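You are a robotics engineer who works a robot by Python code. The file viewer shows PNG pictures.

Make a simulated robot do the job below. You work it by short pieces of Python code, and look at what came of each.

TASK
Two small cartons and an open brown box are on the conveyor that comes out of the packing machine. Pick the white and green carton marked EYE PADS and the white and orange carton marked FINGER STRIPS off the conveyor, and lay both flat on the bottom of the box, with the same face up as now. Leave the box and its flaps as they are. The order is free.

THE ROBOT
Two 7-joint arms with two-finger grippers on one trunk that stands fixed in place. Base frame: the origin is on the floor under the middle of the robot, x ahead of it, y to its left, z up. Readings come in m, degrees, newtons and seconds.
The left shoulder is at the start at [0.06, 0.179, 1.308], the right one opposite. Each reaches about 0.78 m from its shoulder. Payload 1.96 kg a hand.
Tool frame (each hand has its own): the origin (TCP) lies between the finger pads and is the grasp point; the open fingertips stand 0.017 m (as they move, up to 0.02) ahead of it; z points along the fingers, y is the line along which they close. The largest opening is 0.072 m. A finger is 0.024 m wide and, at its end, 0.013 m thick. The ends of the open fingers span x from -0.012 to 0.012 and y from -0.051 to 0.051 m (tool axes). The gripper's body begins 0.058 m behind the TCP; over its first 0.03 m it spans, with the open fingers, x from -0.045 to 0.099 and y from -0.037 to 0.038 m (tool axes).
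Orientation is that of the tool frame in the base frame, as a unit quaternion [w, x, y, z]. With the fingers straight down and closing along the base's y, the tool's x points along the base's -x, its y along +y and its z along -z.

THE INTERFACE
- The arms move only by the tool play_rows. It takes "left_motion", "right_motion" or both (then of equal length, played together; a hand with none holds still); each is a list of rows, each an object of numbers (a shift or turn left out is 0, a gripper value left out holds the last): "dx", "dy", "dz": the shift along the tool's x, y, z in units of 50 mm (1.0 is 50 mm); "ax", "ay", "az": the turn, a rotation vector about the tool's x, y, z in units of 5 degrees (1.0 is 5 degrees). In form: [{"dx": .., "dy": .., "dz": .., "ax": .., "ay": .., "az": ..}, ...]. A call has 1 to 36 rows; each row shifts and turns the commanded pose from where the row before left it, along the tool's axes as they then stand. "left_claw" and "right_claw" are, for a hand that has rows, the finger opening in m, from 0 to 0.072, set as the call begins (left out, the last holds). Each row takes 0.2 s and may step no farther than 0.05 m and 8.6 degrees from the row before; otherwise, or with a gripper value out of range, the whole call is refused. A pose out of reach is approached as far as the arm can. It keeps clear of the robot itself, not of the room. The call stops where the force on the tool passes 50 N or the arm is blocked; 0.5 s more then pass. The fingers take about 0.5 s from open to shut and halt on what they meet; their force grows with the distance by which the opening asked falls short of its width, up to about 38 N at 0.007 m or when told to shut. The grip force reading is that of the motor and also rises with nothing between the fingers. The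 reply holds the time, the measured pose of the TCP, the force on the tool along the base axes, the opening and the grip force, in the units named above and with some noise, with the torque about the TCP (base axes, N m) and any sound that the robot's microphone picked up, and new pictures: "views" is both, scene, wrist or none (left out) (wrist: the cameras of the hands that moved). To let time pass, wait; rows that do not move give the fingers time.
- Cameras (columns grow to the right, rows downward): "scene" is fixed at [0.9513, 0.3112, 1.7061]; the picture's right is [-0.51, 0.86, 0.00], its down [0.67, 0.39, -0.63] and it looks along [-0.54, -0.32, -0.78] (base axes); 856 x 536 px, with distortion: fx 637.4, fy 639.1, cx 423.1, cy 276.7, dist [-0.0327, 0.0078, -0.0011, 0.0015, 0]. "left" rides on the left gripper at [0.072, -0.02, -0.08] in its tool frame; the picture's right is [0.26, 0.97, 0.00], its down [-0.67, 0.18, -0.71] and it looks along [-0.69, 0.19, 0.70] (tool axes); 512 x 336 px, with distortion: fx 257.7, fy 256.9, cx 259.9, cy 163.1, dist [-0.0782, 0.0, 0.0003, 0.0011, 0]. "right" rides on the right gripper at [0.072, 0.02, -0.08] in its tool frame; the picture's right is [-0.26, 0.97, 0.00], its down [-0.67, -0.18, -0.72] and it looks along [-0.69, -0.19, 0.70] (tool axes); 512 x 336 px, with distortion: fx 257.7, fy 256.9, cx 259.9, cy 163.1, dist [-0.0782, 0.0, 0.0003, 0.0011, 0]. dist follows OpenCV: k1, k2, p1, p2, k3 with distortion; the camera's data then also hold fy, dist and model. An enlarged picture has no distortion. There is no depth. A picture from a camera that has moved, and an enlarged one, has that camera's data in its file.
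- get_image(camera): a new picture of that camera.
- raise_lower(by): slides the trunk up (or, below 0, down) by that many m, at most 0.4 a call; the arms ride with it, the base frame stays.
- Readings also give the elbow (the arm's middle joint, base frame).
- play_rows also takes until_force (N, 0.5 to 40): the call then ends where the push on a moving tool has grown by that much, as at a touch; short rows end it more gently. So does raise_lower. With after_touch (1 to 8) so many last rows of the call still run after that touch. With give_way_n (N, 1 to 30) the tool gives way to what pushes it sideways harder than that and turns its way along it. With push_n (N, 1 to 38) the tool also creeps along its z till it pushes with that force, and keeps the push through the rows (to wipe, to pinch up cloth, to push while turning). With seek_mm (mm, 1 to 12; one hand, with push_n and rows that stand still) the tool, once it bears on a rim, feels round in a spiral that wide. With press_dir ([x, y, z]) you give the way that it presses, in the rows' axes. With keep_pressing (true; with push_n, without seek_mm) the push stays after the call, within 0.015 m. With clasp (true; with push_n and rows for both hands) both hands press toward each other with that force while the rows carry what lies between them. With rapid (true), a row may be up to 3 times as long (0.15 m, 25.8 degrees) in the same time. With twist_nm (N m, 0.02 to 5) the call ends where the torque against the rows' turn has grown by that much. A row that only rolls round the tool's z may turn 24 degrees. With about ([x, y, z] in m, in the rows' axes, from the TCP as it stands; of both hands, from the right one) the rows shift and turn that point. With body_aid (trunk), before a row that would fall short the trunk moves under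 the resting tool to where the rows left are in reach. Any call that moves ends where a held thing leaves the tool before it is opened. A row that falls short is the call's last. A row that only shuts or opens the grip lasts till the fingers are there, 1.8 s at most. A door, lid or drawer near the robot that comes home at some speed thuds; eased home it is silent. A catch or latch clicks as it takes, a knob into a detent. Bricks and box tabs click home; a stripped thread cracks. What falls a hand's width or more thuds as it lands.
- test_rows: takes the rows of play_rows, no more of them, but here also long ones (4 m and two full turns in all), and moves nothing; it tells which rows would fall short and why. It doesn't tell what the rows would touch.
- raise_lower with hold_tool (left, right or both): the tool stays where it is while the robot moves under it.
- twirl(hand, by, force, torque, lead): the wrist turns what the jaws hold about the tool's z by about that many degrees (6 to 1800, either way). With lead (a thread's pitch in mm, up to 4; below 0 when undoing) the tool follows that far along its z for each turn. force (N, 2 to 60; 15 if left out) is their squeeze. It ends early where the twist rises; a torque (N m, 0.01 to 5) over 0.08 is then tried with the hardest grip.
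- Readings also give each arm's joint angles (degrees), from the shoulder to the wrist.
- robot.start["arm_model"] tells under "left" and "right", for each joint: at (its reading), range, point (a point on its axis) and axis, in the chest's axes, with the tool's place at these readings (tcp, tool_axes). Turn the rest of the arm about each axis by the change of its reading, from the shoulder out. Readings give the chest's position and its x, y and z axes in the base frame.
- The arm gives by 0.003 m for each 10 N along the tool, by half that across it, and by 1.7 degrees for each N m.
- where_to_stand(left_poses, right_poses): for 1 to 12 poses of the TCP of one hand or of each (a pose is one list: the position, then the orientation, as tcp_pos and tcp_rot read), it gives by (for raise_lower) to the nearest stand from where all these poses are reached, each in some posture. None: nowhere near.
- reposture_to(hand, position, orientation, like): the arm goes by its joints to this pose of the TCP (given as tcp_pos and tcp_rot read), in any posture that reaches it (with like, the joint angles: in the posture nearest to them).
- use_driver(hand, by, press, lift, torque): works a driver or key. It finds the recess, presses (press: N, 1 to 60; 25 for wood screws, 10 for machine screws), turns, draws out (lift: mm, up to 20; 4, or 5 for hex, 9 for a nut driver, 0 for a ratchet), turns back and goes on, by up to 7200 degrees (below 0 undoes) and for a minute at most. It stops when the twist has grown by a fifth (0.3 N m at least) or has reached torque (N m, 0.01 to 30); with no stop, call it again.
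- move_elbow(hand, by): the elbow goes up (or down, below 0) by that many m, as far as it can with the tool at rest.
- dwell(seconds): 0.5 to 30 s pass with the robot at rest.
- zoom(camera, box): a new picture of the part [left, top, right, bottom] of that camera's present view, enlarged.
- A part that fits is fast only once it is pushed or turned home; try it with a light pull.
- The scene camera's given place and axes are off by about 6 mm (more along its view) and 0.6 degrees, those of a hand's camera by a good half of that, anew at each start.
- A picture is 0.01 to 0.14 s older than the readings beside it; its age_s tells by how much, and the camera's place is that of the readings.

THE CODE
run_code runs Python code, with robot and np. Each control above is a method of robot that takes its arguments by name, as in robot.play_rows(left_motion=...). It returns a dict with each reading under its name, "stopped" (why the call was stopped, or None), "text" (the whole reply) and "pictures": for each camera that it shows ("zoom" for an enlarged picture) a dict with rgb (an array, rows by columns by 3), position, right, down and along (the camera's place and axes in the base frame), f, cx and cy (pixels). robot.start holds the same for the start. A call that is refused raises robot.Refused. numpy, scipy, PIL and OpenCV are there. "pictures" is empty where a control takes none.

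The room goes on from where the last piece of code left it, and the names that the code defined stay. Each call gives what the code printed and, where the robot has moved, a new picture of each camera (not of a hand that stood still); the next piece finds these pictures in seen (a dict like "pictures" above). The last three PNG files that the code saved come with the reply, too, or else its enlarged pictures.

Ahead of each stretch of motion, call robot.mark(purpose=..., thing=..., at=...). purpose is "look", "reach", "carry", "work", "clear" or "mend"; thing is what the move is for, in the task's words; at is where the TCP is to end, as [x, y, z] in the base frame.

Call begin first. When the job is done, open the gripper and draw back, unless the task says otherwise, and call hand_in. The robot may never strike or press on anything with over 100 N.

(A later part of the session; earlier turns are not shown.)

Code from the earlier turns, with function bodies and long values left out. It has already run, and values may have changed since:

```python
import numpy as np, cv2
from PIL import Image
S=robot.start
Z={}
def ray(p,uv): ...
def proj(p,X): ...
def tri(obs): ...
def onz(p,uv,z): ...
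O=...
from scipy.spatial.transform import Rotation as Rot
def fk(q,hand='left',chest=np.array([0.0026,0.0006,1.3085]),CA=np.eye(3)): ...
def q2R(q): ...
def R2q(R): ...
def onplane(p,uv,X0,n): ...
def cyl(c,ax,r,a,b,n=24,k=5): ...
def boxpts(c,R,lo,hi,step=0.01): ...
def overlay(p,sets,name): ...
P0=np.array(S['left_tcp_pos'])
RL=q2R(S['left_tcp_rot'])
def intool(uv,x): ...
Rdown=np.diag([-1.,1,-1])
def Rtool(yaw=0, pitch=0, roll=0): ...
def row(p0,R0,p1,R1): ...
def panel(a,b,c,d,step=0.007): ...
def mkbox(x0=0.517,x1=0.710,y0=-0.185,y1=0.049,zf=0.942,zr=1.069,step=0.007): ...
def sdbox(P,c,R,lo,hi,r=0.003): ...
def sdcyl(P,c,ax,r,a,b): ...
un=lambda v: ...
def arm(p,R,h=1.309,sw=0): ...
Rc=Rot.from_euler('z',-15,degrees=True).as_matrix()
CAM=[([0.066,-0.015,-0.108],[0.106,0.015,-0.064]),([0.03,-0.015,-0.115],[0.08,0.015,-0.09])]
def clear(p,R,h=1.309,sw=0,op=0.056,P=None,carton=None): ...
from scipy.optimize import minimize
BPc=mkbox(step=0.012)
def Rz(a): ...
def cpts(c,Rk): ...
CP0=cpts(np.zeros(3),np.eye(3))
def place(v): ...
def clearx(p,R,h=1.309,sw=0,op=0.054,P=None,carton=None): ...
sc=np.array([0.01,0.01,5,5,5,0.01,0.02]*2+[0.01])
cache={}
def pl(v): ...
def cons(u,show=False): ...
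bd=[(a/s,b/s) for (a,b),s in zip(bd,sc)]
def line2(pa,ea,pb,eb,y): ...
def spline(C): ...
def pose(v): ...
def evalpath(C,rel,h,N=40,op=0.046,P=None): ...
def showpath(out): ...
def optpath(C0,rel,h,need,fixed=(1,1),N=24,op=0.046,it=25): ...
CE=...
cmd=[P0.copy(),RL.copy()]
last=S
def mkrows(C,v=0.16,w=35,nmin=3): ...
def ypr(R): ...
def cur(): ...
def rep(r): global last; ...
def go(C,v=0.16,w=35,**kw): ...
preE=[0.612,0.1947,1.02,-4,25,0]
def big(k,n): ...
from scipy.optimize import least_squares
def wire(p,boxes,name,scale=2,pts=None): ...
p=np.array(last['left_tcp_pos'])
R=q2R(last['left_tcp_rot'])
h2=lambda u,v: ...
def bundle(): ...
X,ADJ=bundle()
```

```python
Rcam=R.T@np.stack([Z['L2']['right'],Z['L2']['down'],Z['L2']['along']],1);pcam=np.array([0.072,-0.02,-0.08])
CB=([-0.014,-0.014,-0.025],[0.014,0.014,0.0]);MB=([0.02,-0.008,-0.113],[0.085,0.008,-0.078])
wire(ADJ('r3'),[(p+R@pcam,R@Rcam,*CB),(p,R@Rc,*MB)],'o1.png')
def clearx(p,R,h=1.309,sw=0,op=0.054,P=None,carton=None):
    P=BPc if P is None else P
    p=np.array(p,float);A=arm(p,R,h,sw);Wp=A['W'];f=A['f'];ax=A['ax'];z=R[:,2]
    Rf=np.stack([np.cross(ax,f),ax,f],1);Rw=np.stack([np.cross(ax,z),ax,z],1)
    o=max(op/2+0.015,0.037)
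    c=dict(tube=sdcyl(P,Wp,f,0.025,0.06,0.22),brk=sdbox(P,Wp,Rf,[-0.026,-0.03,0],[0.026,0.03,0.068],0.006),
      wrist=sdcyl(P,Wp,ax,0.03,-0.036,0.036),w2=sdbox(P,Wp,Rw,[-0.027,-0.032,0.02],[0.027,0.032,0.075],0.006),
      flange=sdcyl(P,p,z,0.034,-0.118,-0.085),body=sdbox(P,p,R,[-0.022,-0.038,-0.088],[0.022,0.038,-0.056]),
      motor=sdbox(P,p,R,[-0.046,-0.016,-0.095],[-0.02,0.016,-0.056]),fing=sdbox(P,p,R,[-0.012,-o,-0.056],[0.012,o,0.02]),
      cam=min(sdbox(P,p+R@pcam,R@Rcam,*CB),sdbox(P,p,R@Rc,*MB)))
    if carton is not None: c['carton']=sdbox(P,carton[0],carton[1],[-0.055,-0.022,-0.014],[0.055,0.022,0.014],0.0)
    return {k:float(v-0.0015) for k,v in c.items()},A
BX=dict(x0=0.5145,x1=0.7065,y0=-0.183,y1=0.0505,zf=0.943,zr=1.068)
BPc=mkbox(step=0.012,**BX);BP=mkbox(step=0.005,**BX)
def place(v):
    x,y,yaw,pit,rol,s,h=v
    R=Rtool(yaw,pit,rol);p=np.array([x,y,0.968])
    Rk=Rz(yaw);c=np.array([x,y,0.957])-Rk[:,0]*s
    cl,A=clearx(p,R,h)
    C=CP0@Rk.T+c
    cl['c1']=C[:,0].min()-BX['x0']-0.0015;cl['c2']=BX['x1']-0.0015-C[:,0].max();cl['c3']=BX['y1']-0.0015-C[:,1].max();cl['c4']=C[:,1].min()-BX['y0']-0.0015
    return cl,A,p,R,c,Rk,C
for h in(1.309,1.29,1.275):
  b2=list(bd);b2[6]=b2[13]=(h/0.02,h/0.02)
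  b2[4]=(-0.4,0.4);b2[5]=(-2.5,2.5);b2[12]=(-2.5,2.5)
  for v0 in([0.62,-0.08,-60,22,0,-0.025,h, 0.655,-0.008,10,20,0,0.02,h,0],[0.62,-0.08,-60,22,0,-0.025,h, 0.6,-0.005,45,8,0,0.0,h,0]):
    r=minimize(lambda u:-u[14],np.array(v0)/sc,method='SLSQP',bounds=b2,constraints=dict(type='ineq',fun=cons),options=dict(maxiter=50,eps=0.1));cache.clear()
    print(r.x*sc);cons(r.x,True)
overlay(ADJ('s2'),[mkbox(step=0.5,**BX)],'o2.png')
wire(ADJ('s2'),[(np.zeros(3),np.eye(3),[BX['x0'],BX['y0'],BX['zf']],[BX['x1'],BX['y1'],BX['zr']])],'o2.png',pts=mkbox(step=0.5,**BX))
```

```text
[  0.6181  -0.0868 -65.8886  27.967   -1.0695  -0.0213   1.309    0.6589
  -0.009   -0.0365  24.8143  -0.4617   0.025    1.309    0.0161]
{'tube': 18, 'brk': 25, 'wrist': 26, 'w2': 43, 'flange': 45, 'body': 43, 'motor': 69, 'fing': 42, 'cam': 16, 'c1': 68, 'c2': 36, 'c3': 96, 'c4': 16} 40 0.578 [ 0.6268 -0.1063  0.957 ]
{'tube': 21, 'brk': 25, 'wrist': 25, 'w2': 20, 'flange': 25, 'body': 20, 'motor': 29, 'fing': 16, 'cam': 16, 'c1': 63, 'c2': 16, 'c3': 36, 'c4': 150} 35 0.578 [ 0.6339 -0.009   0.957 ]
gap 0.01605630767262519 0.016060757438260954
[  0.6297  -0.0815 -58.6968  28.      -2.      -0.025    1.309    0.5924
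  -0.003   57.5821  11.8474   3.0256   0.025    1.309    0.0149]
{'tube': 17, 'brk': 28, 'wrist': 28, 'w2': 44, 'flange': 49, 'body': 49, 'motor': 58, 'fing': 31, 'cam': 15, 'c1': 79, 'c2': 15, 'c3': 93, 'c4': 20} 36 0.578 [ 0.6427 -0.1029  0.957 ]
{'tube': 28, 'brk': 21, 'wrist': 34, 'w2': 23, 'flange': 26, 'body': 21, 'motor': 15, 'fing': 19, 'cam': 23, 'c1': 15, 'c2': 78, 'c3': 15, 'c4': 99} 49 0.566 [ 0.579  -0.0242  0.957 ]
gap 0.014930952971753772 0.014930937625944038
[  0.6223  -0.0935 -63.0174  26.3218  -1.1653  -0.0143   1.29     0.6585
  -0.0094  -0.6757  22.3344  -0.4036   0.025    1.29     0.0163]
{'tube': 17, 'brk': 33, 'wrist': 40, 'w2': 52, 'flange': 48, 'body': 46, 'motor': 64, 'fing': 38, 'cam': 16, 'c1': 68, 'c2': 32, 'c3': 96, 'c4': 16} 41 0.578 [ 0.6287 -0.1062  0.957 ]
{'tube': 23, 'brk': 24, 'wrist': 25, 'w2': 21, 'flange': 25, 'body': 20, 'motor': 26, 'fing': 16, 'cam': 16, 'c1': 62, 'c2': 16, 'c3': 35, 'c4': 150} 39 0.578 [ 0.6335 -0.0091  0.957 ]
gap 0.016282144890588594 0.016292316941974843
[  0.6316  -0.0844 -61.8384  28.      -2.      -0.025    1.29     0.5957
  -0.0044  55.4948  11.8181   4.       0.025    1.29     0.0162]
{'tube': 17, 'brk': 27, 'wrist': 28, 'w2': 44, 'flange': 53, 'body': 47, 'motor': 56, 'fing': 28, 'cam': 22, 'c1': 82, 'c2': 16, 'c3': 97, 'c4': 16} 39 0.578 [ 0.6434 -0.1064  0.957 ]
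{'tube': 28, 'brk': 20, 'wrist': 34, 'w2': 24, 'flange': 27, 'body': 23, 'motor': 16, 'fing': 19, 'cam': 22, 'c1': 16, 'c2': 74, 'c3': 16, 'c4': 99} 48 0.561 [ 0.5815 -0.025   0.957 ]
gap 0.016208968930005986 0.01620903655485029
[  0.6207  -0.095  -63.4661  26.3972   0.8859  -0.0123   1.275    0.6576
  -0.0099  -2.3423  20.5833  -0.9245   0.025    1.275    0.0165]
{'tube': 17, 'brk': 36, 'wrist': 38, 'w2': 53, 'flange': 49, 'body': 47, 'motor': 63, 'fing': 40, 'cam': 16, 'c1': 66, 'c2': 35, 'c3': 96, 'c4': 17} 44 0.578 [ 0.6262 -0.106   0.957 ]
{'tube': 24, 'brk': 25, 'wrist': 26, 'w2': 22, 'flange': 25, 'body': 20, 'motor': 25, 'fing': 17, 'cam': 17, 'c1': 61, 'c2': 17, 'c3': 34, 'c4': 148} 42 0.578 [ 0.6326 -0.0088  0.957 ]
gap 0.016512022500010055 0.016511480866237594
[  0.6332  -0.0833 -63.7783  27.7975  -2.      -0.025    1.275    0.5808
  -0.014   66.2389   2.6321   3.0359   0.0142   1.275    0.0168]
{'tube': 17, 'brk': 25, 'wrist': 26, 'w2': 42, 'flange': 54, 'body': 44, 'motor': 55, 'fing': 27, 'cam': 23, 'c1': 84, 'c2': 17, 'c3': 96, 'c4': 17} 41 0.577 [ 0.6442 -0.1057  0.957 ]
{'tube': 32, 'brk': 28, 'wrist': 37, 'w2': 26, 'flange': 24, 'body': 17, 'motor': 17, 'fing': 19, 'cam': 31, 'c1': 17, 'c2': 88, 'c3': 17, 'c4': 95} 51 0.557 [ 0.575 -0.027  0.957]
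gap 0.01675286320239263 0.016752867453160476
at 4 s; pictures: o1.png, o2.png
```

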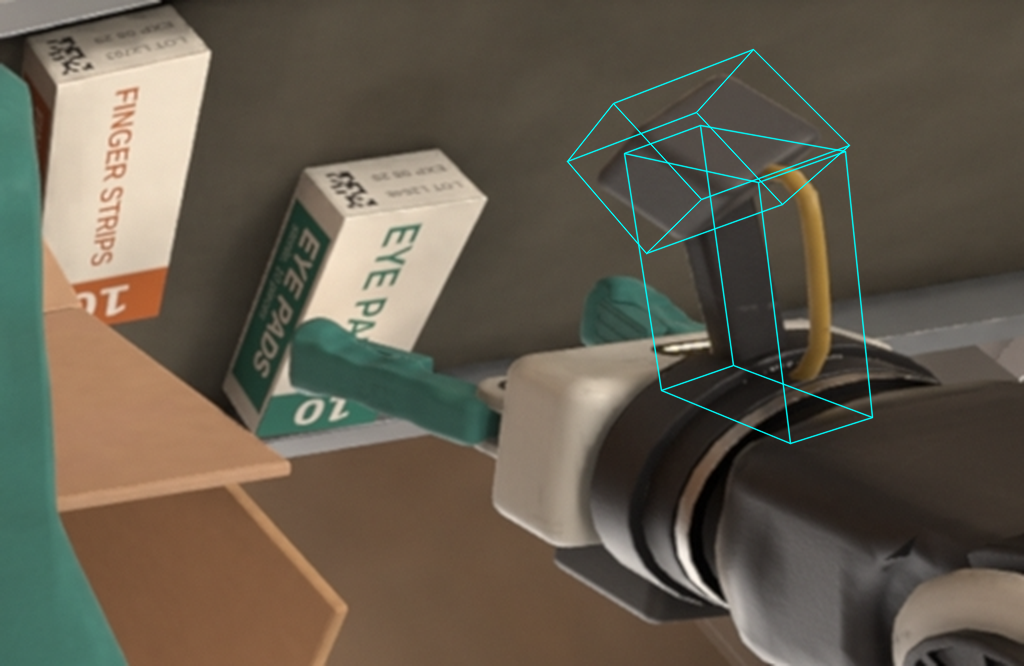

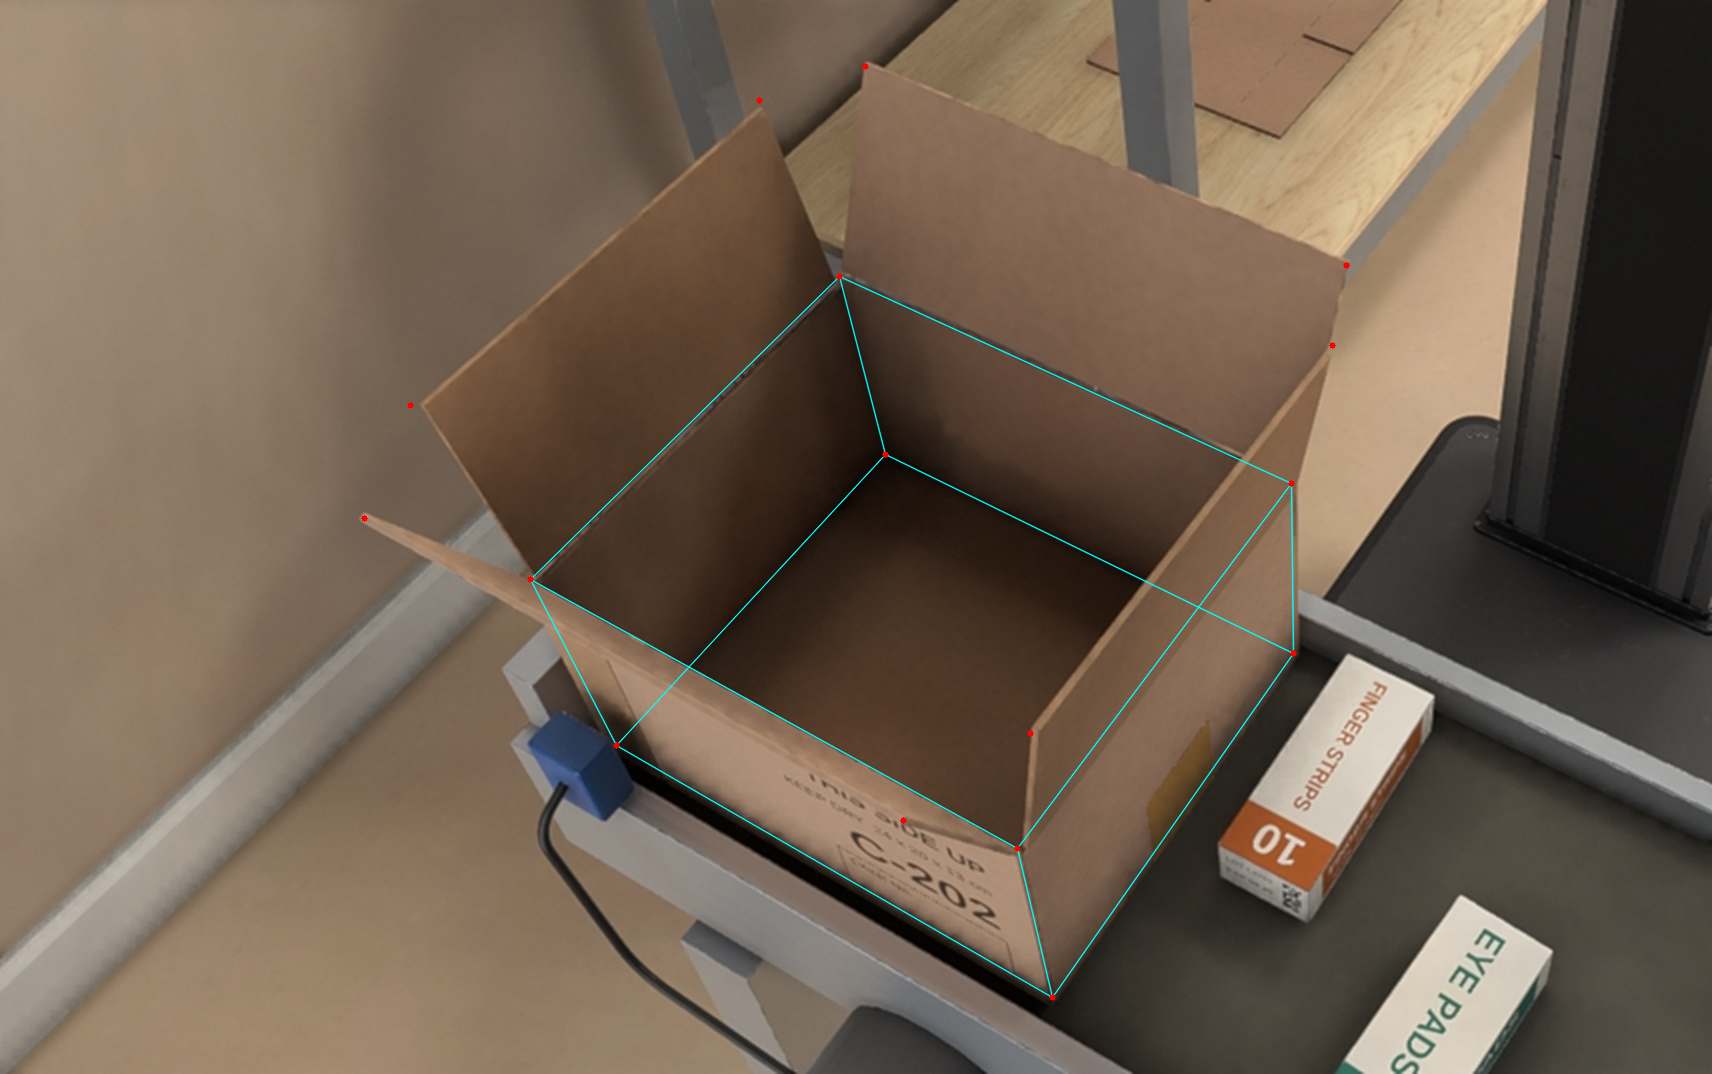

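```python
cE=np.array([0.6504,0.1938,0.9537]);yE=-4.3
g=cE+Rz(yE)[:,0]*-0.02
gE=[g[0],g[1],0.9655,yE,27,0];p,R=pose(gE)
relE=(R.T@(cE-p),R.T@Rz(yE))
eE=[0.619,-0.085,0.969,-65,27,-1.5]
CE0=CE.copy();CE0[0]=gE;CE0[1]=np.array(gE)+[0,0,0.07,0,0,0];CE0[-1]=eE
CE=optpath(CE0,relE,1.308,lambda s,v:np.interp(v[2],[0.97,1.05,1.2],[0.015,0.021,0.03]),fixed=(2,1),it=14)
print(CE);showpath(evalpath(CE,relE,1.308,30))
rows=[];p,R=cmd
for x in spline(CE)(np.linspace(0,1,30)):
    p1,R1=pose(x);rows.append(row(p,R,p1,R1));p,R=p1,R1
rows.append(row(p,R,p+[0,0,-0.006],R))
print(robot.test_rows(left_motion=rows)['text'])
```

```text
[[  0.6305   0.1953   0.9655  -4.3     27.       0.    ]
 [  0.6305   0.1953   1.0355  -4.3     27.       0.    ]
 [  0.6226   0.1737   1.1398  -7.2635  31.5576   0.6642]
 [  0.6169   0.1038   1.2474 -17.4279  33.3939   1.1751]
 [  0.6147  -0.0123   1.216  -36.4149  26.5006  -0.1033]
 [  0.6213  -0.0653   1.0981 -56.8895  24.9034   0.3988]
 [  0.6296  -0.0813   1.0091 -64.0107  25.3031  -0.6525]
 [  0.619   -0.085    0.969  -65.      27.      -1.5   ]]
[0.63  0.195 0.966] [-4. 27.  0.] [('wrist', 92), ('brk', 95)] j6 11 j7 -23 d 0.516
[0.63  0.194 1.   ] [-4. 27.  0.] [('wrist', 88), ('w2', 95)] j6 12 j7 -21 d 0.504
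[0.629 0.192 1.032] [-5. 28.  0.] [('wrist', 89), ('w2', 91)] j6 14 j7 -21 d 0.494
[0.628 0.187 1.061] [-5. 28.  0.] [('body', 83), ('w2', 86)] j6 15 j7 -21 d 0.485
[0.626 0.181 1.088] [-6. 29.  0.] [('body', 76), ('fing', 79)] j6 16 j7 -22 d 0.478
[0.625 0.174 1.113] [-7. 30.  0.] [('fing', 69), ('body', 70)] j6 17 j7 -22 d 0.472
[0.623 0.166 1.136] [-8. 31.  1.] [('fing', 59), ('carton', 65)] j6 18 j7 -23 d 0.467
[0.622 0.156 1.158] [-10.  32.   1.] [('fing', 47), ('carton', 52)] j6 20 j7 -23 d 0.465
[0.621 0.145 1.177] [-11.  32.   1.] [('fing', 35), ('carton', 38)] j6 22 j7 -23 d 0.464
[0.62  0.133 1.195] [-13.  32.   1.] [('carton', 29), ('fing', 29)] j6 24 j7 -23 d 0.464
[0.619 0.12  1.209] [-15.  32.   1.] [('carton', 29), ('fing', 30)] j6 26 j7 -24 d 0.466
[0.618 0.105 1.22 ] [-17.  32.   1.] [('carton', 35), ('fing', 36)] j6 28 j7 -24 d 0.469
[0.617 0.09  1.227] [-20.  32.   1.] [('carton', 37), ('fing', 42)] j6 30 j7 -25 d 0.474
[0.617 0.073 1.229] [-23.  31.   1.] [('carton', 39), ('fing', 45)] j6 32 j7 -25 d 0.479
[0.616 0.055 1.229] [-26.  30.   1.] [('carton', 39), ('fing', 44)] j6 34 j7 -26 d 0.484
[0.616 0.037 1.224] [-29.  29.   0.] [('carton', 35), ('fing', 40)] j6 35 j7 -28 d 0.491
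[0.616 0.02  1.217] [-32.  29.   0.] [('carton', 30), ('fing', 37)] j6 37 j7 -29 d 0.497
[0.616 0.004 1.207] [-35.  28.   0.] [('carton', 31), ('fing', 40)] j6 38 j7 -32 d 0.504
[ 0.616 -0.01   1.193] [-39.  27.   0.] [('carton', 39), ('fing', 48)] j6 38 j7 -34 d 0.51
[ 0.617 -0.023  1.178] [-42.  26.   0.] [('carton', 48), ('cam', 49)] j6 39 j7 -38 d 0.517
[ 0.618 -0.034  1.16 ] [-45.  26.   0.] [('cam', 38), ('carton', 46)] j6 40 j7 -41 d 0.523
[ 0.619 -0.043  1.141] [-49.  26.   0.] [('cam', 28), ('carton', 39)] j6 40 j7 -45 d 0.53
[ 0.62  -0.052  1.121] [-52.  25.   0.] [('cam', 26), ('carton', 31)] j6 40 j7 -48 d 0.537
[ 0.622 -0.059  1.1  ] [-55.  25.   0.] [('carton', 23), ('cam', 25)] j6 41 j7 -51 d 0.544
[ 0.624 -0.065  1.078] [-57.  25.  -0.] [('carton', 23), ('cam', 24)] j6 41 j7 -54 d 0.552
[ 0.625 -0.071  1.056] [-60.  25.  -0.] [('cam', 21), ('carton', 23)] j6 42 j7 -57 d 0.559
[ 0.626 -0.076  1.034] [-62.  25.  -0.] [('cam', 18), ('carton', 25)] j6 42 j7 -59 d 0.566
[ 0.625 -0.08   1.012] [-63.  26.  -1.] [('cam', 19), ('carton', 25)] j6 42 j7 -61 d 0.572
[ 0.623 -0.083  0.99 ] [-64.  26.  -1.] [('cam', 19), ('carton', 22)] j6 41 j7 -63 d 0.576
[ 0.619 -0.085  0.969] [-65.  27.  -2.] [('cam', 16), ('carton', 20)] j6 39 j7 -65 d 0.577
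every row is in reach
at 4 s; pictures: scene
```

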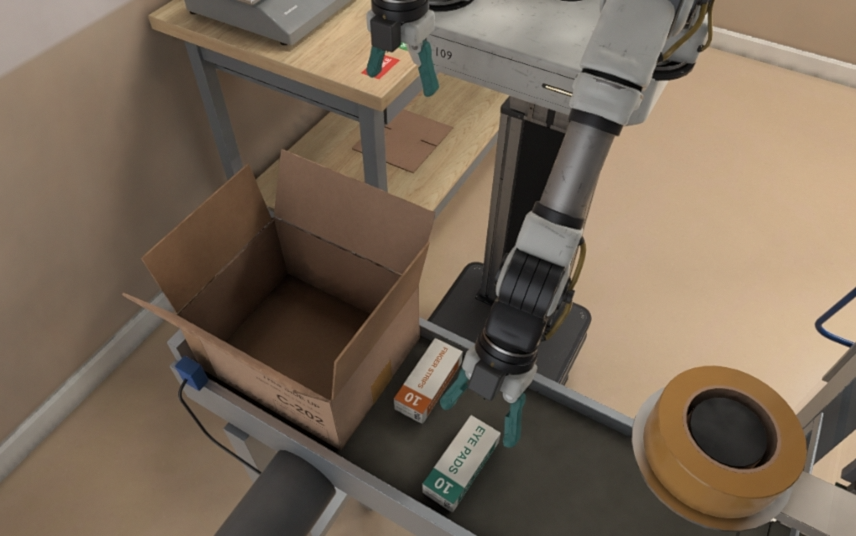

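```python
robot.mark(purpose='reach',thing='white and green carton marked EYE PADS',at=[float(x) for x in gE[:3]])
r=go([cur(),gE],v=0.1)
if r and not r['stopped'] and np.linalg.norm(r['left_wrist_force'])<3:
    r=robot.play_rows(left_motion=[{}],left_claw=0.038);rep(r)
```

```text
6 rows
stopped None t 5.2 pos [0.6295, 0.1946, 0.966] ypr [-4.  26.7 -0.1] F [-0.3, -0.5, 0.5] T [0.0, 0.02, -0.01] w 0.0718 0.1
 q [4.9, 71.0, 3.5, 71.7, 2.4, 10.8, -10.9] elbow [0.3259, 0.1985, 1.3633] chest [0.0024, 0.001, 1.3075] right [0.3315, -0.0809, 1.2351]
  left joints allow a turn about the tool's z of [210.0, -230.0]
stopped None t 6.6 pos [0.6295, 0.1947, 0.9658] ypr [-4.1 27.1 -0.4] F [-1.2, 0.4, 0.2] T [0.02, -0.04, 0.03] w 0.0434 22.0
 q [4.6, 71.0, 3.2, 71.9, 2.4, 10.2, -10.7] elbow [0.3285, 0.1948, 1.364] chest [0.0022, 0.001, 1.3075] right [0.3314, -0.0809, 1.2351]
  left_mean force [-0.23, 0.13, 0.24]
  right_mean force [0.07, -0.41, -0.12]
  left joints allow a turn about the tool's z of [210.0, -230.0]
at 7 s; pictures: scene, left
```

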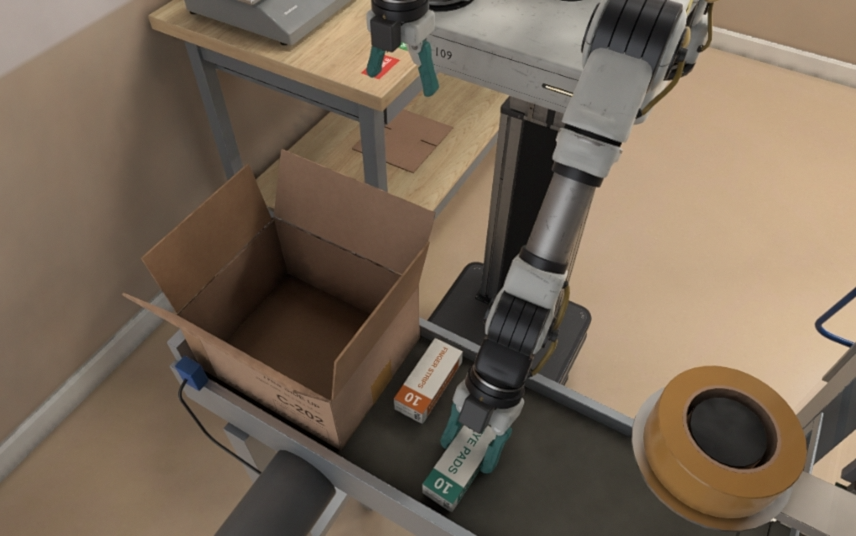

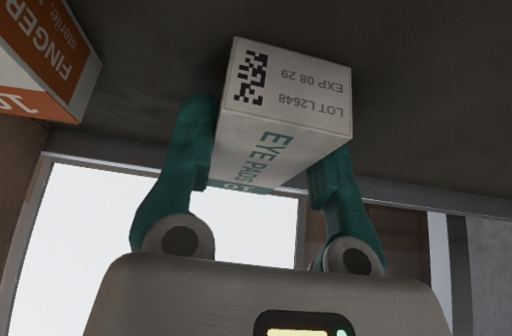

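```python
Z['Lg']=seen['left']
def mkrows(C,v=0.16,w=35,nmin=3,rng=(0,1)):
    sp=spline(C);u=np.linspace(*rng,400);V=sp(u)
    dt=np.sqrt((np.linalg.norm(np.diff(V[:,:3],axis=0),axis=1)/v)**2+(np.linalg.norm(np.diff(V[:,3:],axis=0),axis=1)/w)**2)
    T=np.r_[0,np.cumsum(dt)];n=int(min(36,max(nmin,np.ceil(T[-1]/0.2)+3)))
    k=np.arange(n)+0.5;wgt=np.minimum(1,np.minimum(k/2.5,(n-k)/3.5));s=np.cumsum(wgt)/wgt.sum()
    p,R=cmd;rows=[]
    for x in sp(np.interp(s*T[-1],T,u)):
        p1,R1=pose(x);rows.append(row(p,R,p1,R1));p,R=p1,R1
    return rows,p,R
def go(C,v=0.16,w=35,rng=(0,1),**kw):
    rows,p,R=mkrows(C,v,w,rng=rng);t=robot.test_rows(left_motion=rows)['text']
    if 'every row' not in t: print('NOT MOVED',t);return None
    r=robot.play_rows(left_motion=rows,**kw);cmd[:]=[p,R]
    print(len(rows),'rows; aim',np.array(cur()))
    if r['stopped']: cmd[:]=[np.array(r['left_tcp_pos']),q2R(r['left_tcp_rot'])]
    rep(r);return r
robot.mark(purpose='carry',thing='white and green carton marked EYE PADS',at=eE[:3])
r=go(CE,v=0.15,rng=(0,20/29))
print(arm(np.array(r['left_tcp_pos']),q2R(r['left_tcp_rot']),r['chest position'][2]))
```

```text
20 rows; aim [  0.618   -0.0338   1.1605 -45.4878  25.9658   0.1404]
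stopped stopped in row 19 (left hand): the held thing left the tool; the commanded pose is now the measured one t 10.9 pos [0.6168, -0.0317, 1.1653] ypr [-44.6  25.9   0.1] F [-0.6, -0.9, 0.1] T [0.01, 0.03, -0.01] w 0.0395 0.4
 q [-5.6, 51.4, 19.0, 68.8, -3.5, 38.5, -27.6] elbow [0.2895, 0.1436, 1.4512] chest [0.001, -0.0007, 1.3074] right [0.3307, -0.0821, 1.2345]
  left joints allow a turn about the tool's z of [170.0, -230.0]
  heard thud
  stopped in row 19 (left hand) the held thing left the tool; the commanded pose is now the measured one
{'W': array([0.5586, 0.0262, 1.3344]), 'E': array([0.2801, 0.1115, 1.4542]), 'f': array([-0.8384,  0.2566,  0.4809]), 'ax': array([ 0.1298,  0.9509, -0.281 ]), 'j6': np.float64(39.537573632756654), 'j7': np.float64(-39.78758001077962), 'd': np.float64(0.5210835931370739)}
at 11 s; pictures: scene, left
```

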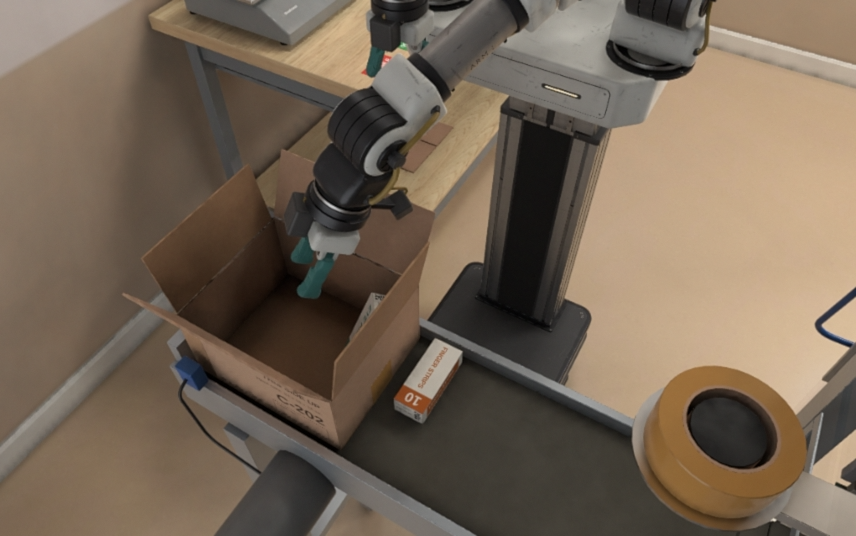

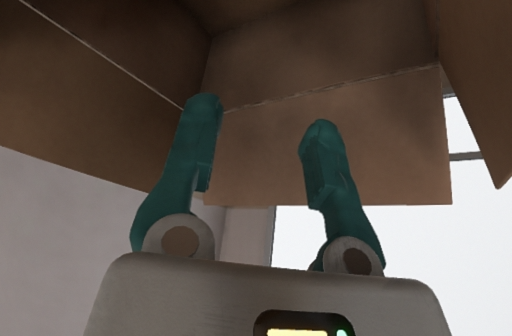

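```python
Z['L3']=seen['left'];Z['S3']=seen['scene']
Z['s4']=robot.zoom(camera='scene',box=[300,260,430,360])['pictures']['zoom']
Z['s5']=robot.zoom(camera='scene',box=[110,130,450,470])['pictures']['zoom']
Z['R3']=robot.get_image(camera='right')['pictures']['right']
Image.fromarray(Z['s4']['rgb']).save('o1.png')
wire(ADJ('s5'),[],'o2.png',pts=mkbox(step=0.5,**BX));big('R3','o3.png')
print(r['text'])
```

```text
time_s: 10.9
left_tcp_pos: [0.6168, -0.0317, 1.1653]
left_tcp_rot: [0.207, 0.37, 0.902, -0.086]
left_wrist_force: [-0.6, -0.9, 0.1]
left_torque: [0.01, 0.03, -0.01]
left_gripper_width: 0.0395
left_finger_force: 0.4
left_joint angles: [-5.6, 51.4, 19.0, 68.8, -3.5, 38.5, -27.6]
left_elbow: [0.2895, 0.1436, 1.4512]
right_tcp_pos: [0.3307, -0.0821, 1.2345]
right_tcp_rot: [-0.001, 0.0, 1.0, 0.0]
right_wrist_force: [-0.2, 0.4, 1.2]
right_torque: [-0.01, 0.01, -0.02]
right_gripper_width: 0.072
right_finger_force: 0.1
right_joint angles: [-0.5, -5.0, 18.8, 130.8, 2.0, 54.0, 18.1]
right_elbow: [0.0702, -0.1668, 1.5791]
left joints allow a turn about the tool's z of: [170.0, -230.0]
trunk travel left (down, up): [-0.853, 0.137]
chest position: [0.001, -0.0007, 1.3074]
chest axes: [[1.0, 0.0, -0.0018], [0.0, 1.0, 0.0002], [0.0018, -0.0002, 1.0]]
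heard: thud
stopped in row 19 (left hand): the held thing left the tool; the commanded pose is now the measured one
at 11 s; pictures: o1.png, o2.png, o3.png
```

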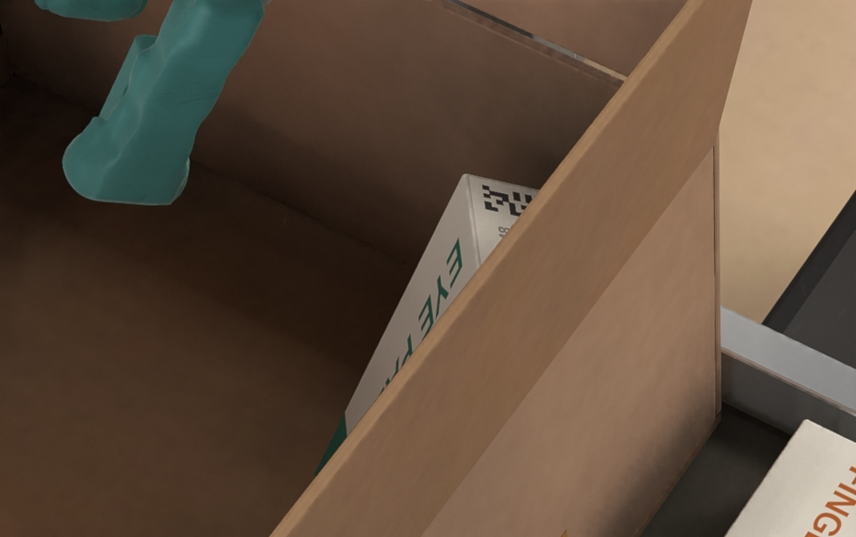

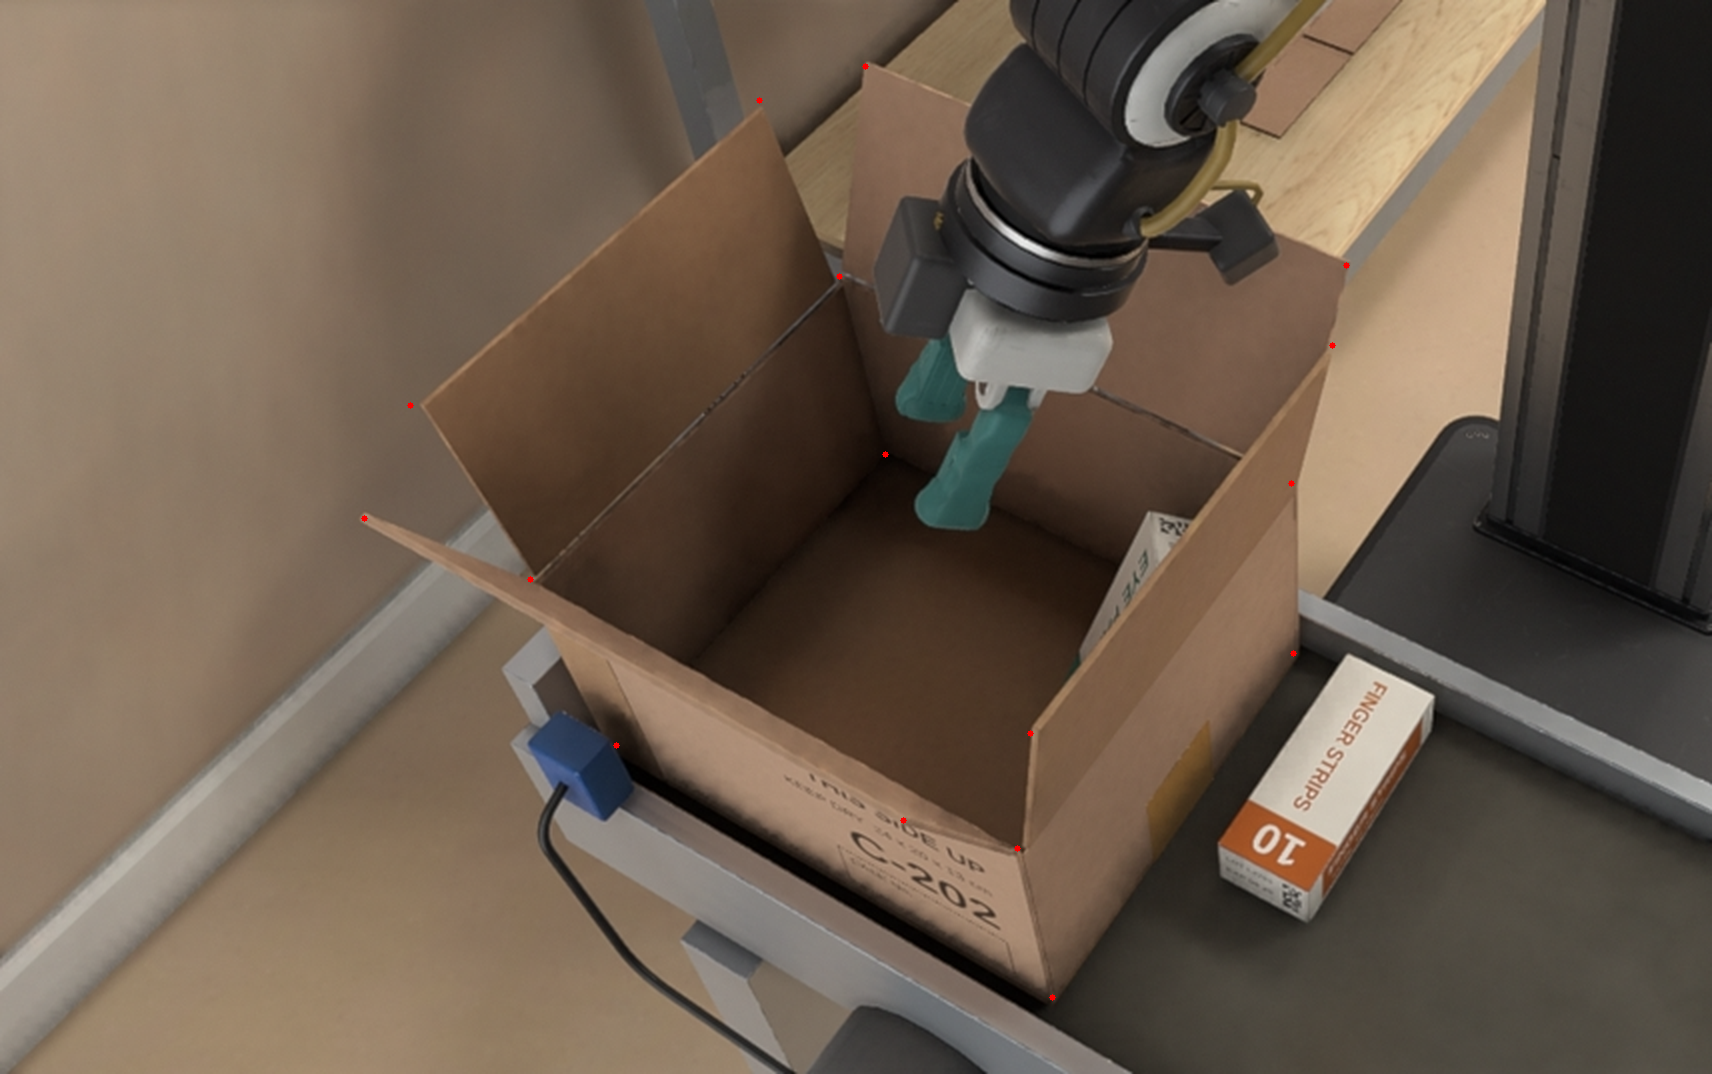

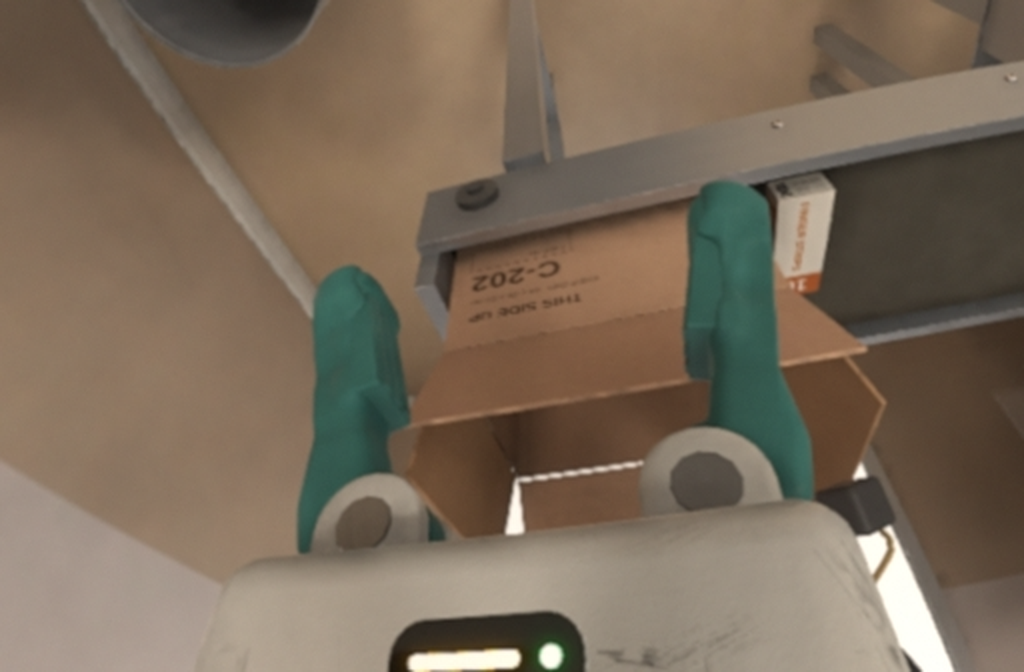

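```python
Z['s6']=robot.zoom(camera='scene',box=[340,286,396,346])['pictures']['zoom']
im=Z['s6']['rgb'].astype(float);Image.fromarray(np.clip((im/255)**0.7*255,0,255).astype(np.uint8)).resize((1712,1074),Image.LANCZOS).save('o1.png')
# rectified top face from the earlier scene picture
A,B,C_,D=[X[k] for k in('EA','EB','EC','ED')]
src=np.float32([(485,254),(563,301),(437,492),(355,438)]);dst=np.float32([(0,430),(0,0),(1080,0),(1080,430)])
Image.fromarray(cv2.warpPerspective(Z['s1']['rgb'],cv2.getPerspectiveTransform(src,dst),(1080,430),flags=cv2.INTER_CUBIC)).save('o2.png')
big('Lg','o3.png')
```

```text
at 11 s; pictures: o1.png, o2.png, o3.png
```

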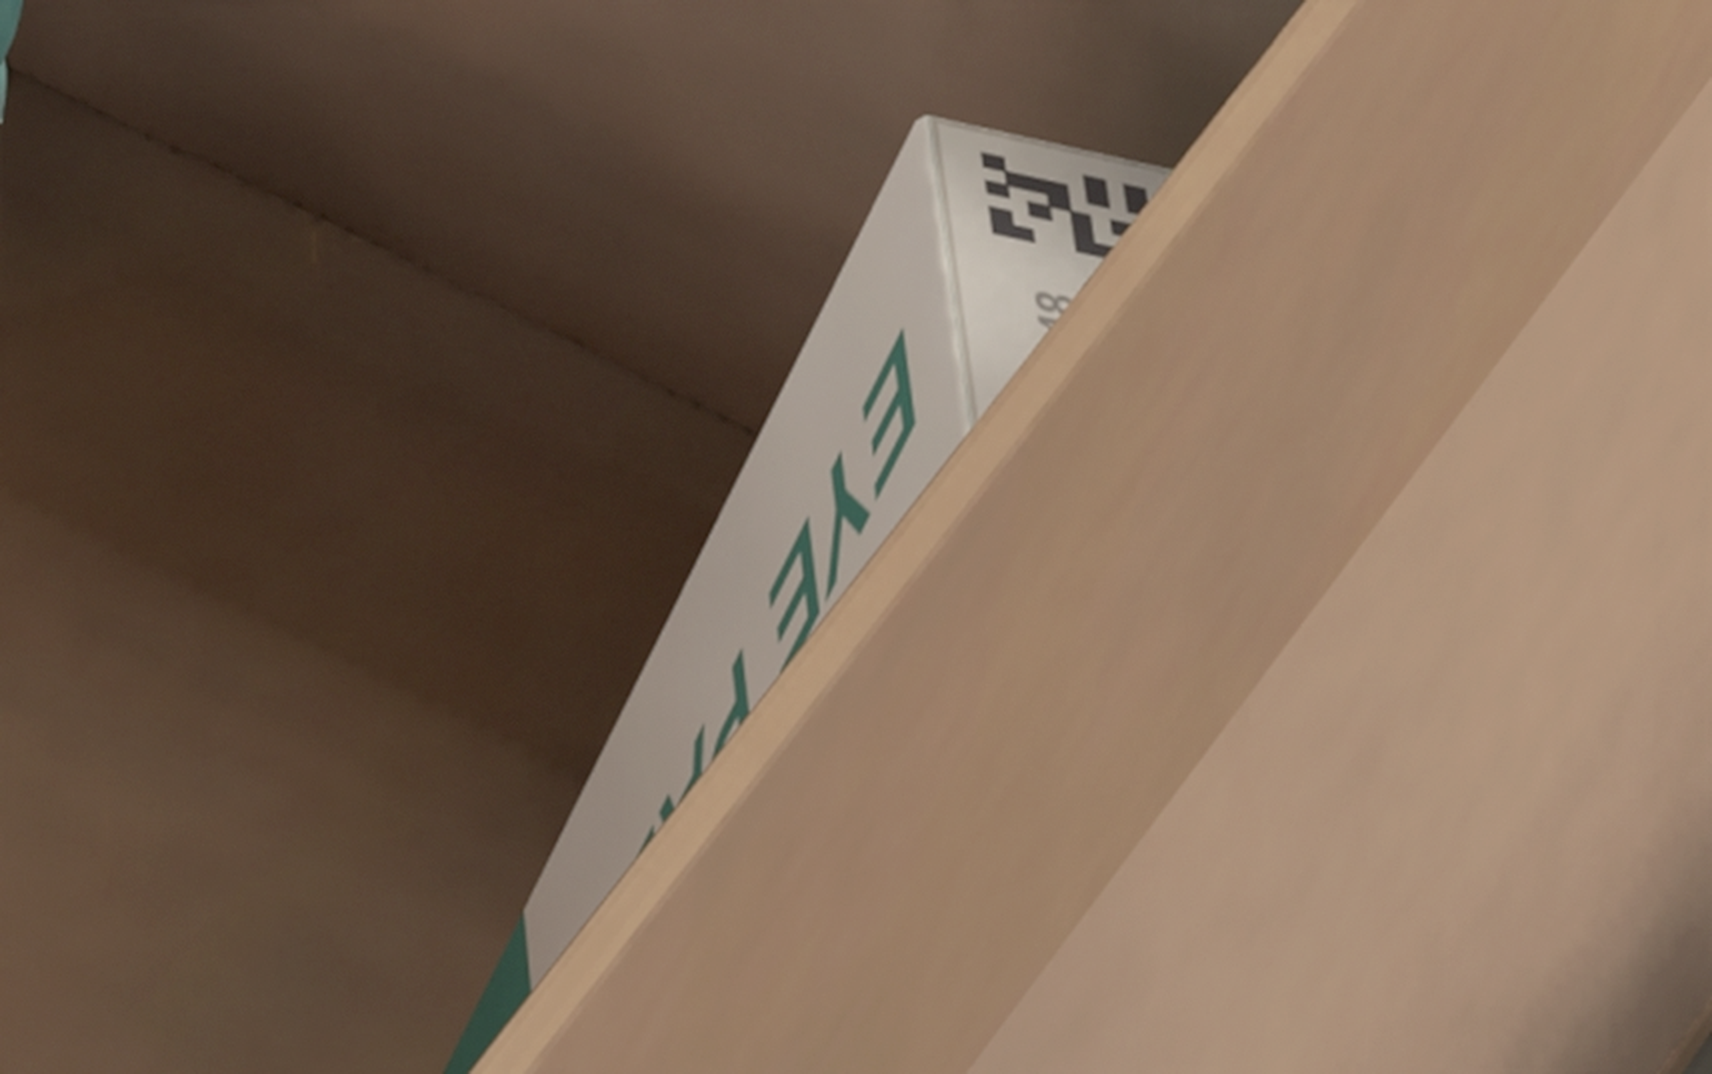

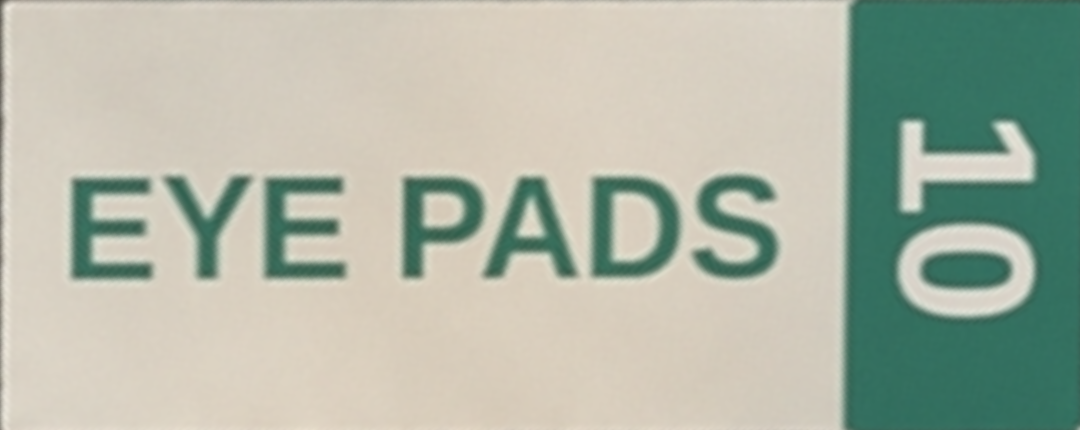

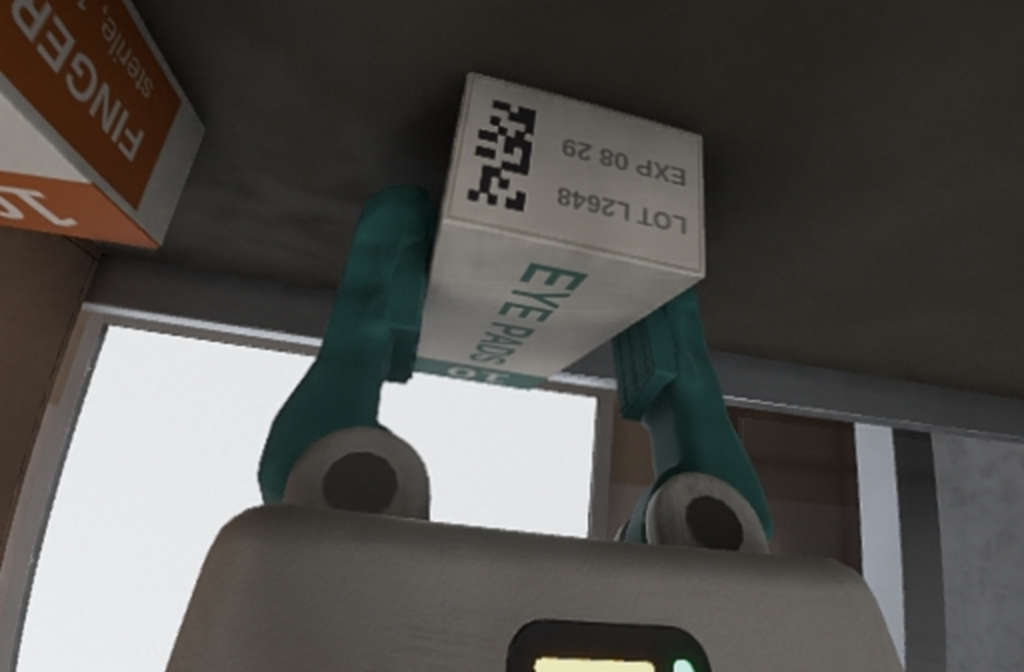

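```python
pl3=ADJ('l3');RE0=Rz(yE)
qr=[RE0.T@(onplane(pl3,h2(*uv),X['EA'],RE0[:,0])-X['EA']) for uv in[(419,96),(501,121),(503,98)]];print(qr)
pts=[((0,0,0),(925,114)),((0.0848,0,0),(524,909)),((0.0071,0.015,0),(903,328)),((0.0071,0.0253,0),(916,421)),((0.0153,0.015,0),(863,406)),((0.0152,0.0253,0),(876,499)),((0.0264,0.015,0),(808,516)),((0.0346,0.015,0),(769,593)),((0.0402,0.015,0),(741,648)),(qr[0],(981,152)),(qr[1],(993,233)),(qr[2],(1035,243))]
lines=[((0,0,0),(0,0.04,0),(970,420)),((0,0,0),(0,0,-0.028),(1172,168)),((0.0848,0,0),(0.0848,0.04,0),(531,992)),((0,0,0),(0.108,0,0),(443,1074))]
ps=ADJ('s6');DIM=np.array([0.108,0.043,0.028])
import itertools
CORN=np.array(list(itertools.product((0,0.108),(0,0.043),(0,-0.028))))
def fitf(u,wc):
    R=Rot.from_rotvec(u[3:]).as_matrix();T=lambda x:proj(ps,R@np.array(x)+u[:3])[0]*2;r=[]
    for x,uv in pts:r+=list((T(x)-uv)/2)
    for a,b,uv in lines:
        a,b=T(a),T(b);d=un(b-a);e=np.array(uv)-a;r.append((d[0]*e[1]-d[1]*e[0])/2)
    Cn=CORN@R.T+u[:3]
    r+=[wc*(Cn[:,2].min()-0.943)/0.001]
    return r
R0=(Rot.from_euler('z',-90,degrees=True)*Rot.from_euler('y',50,degrees=True)).as_rotvec()
for wc in(0,1):
    s=least_squares(fitf,np.r_[0.57,0.02,1.04,R0],args=(wc,));Rk=Rot.from_rotvec(s.x[3:]).as_matrix()
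    print(np.sqrt(np.mean(s.fun**2)),Rot.from_matrix(Rk).as_euler('ZYX',degrees=True));print(CORN@Rk.T+s.x[:3])
cK=s.x[:3]+Rk@[0.054,0.0215,-0.014];RK=Rk;print(cK)
wire(ADJ('s5'),[(cK,RK,-DIM/2,DIM/2),(np.zeros(3),np.eye(3),[BX['x0'],BX['y0'],BX['zf']],[BX['x1'],BX['y1'],BX['zr']])],'o1.png')
```

```text
[array([-0.    ,  0.003 , -0.0045]), array([ 0.    ,  0.0119, -0.0045]), array([ 0.    ,  0.0117, -0.0077])]
1.2035853917057724 [-30.9944  62.7371  21.983 ]
[[ 0.5468  0.0009  1.0537]
 [ 0.5324  0.0218  1.0418]
 [ 0.5796  0.0278  1.061 ]
 [ 0.5652  0.0486  1.0491]
 [ 0.5892 -0.0245  0.9577]
 [ 0.5748 -0.0037  0.9458]
 [ 0.622   0.0023  0.965 ]
 [ 0.6076  0.0231  0.9531]]
1.224402050355998 [-30.7708  62.6258  22.1314]
[[ 0.5454 -0.0001  1.0514]
 [ 0.531   0.0207  1.0394]
 [ 0.5782  0.0267  1.0588]
 [ 0.5638  0.0476  1.0469]
 [ 0.5881 -0.0255  0.9555]
 [ 0.5737 -0.0047  0.9435]
 [ 0.6208  0.0013  0.9629]
 [ 0.6065  0.0222  0.951 ]]
[0.5759 0.011  1.0012]
at 11 s; pictures: o1.png
```

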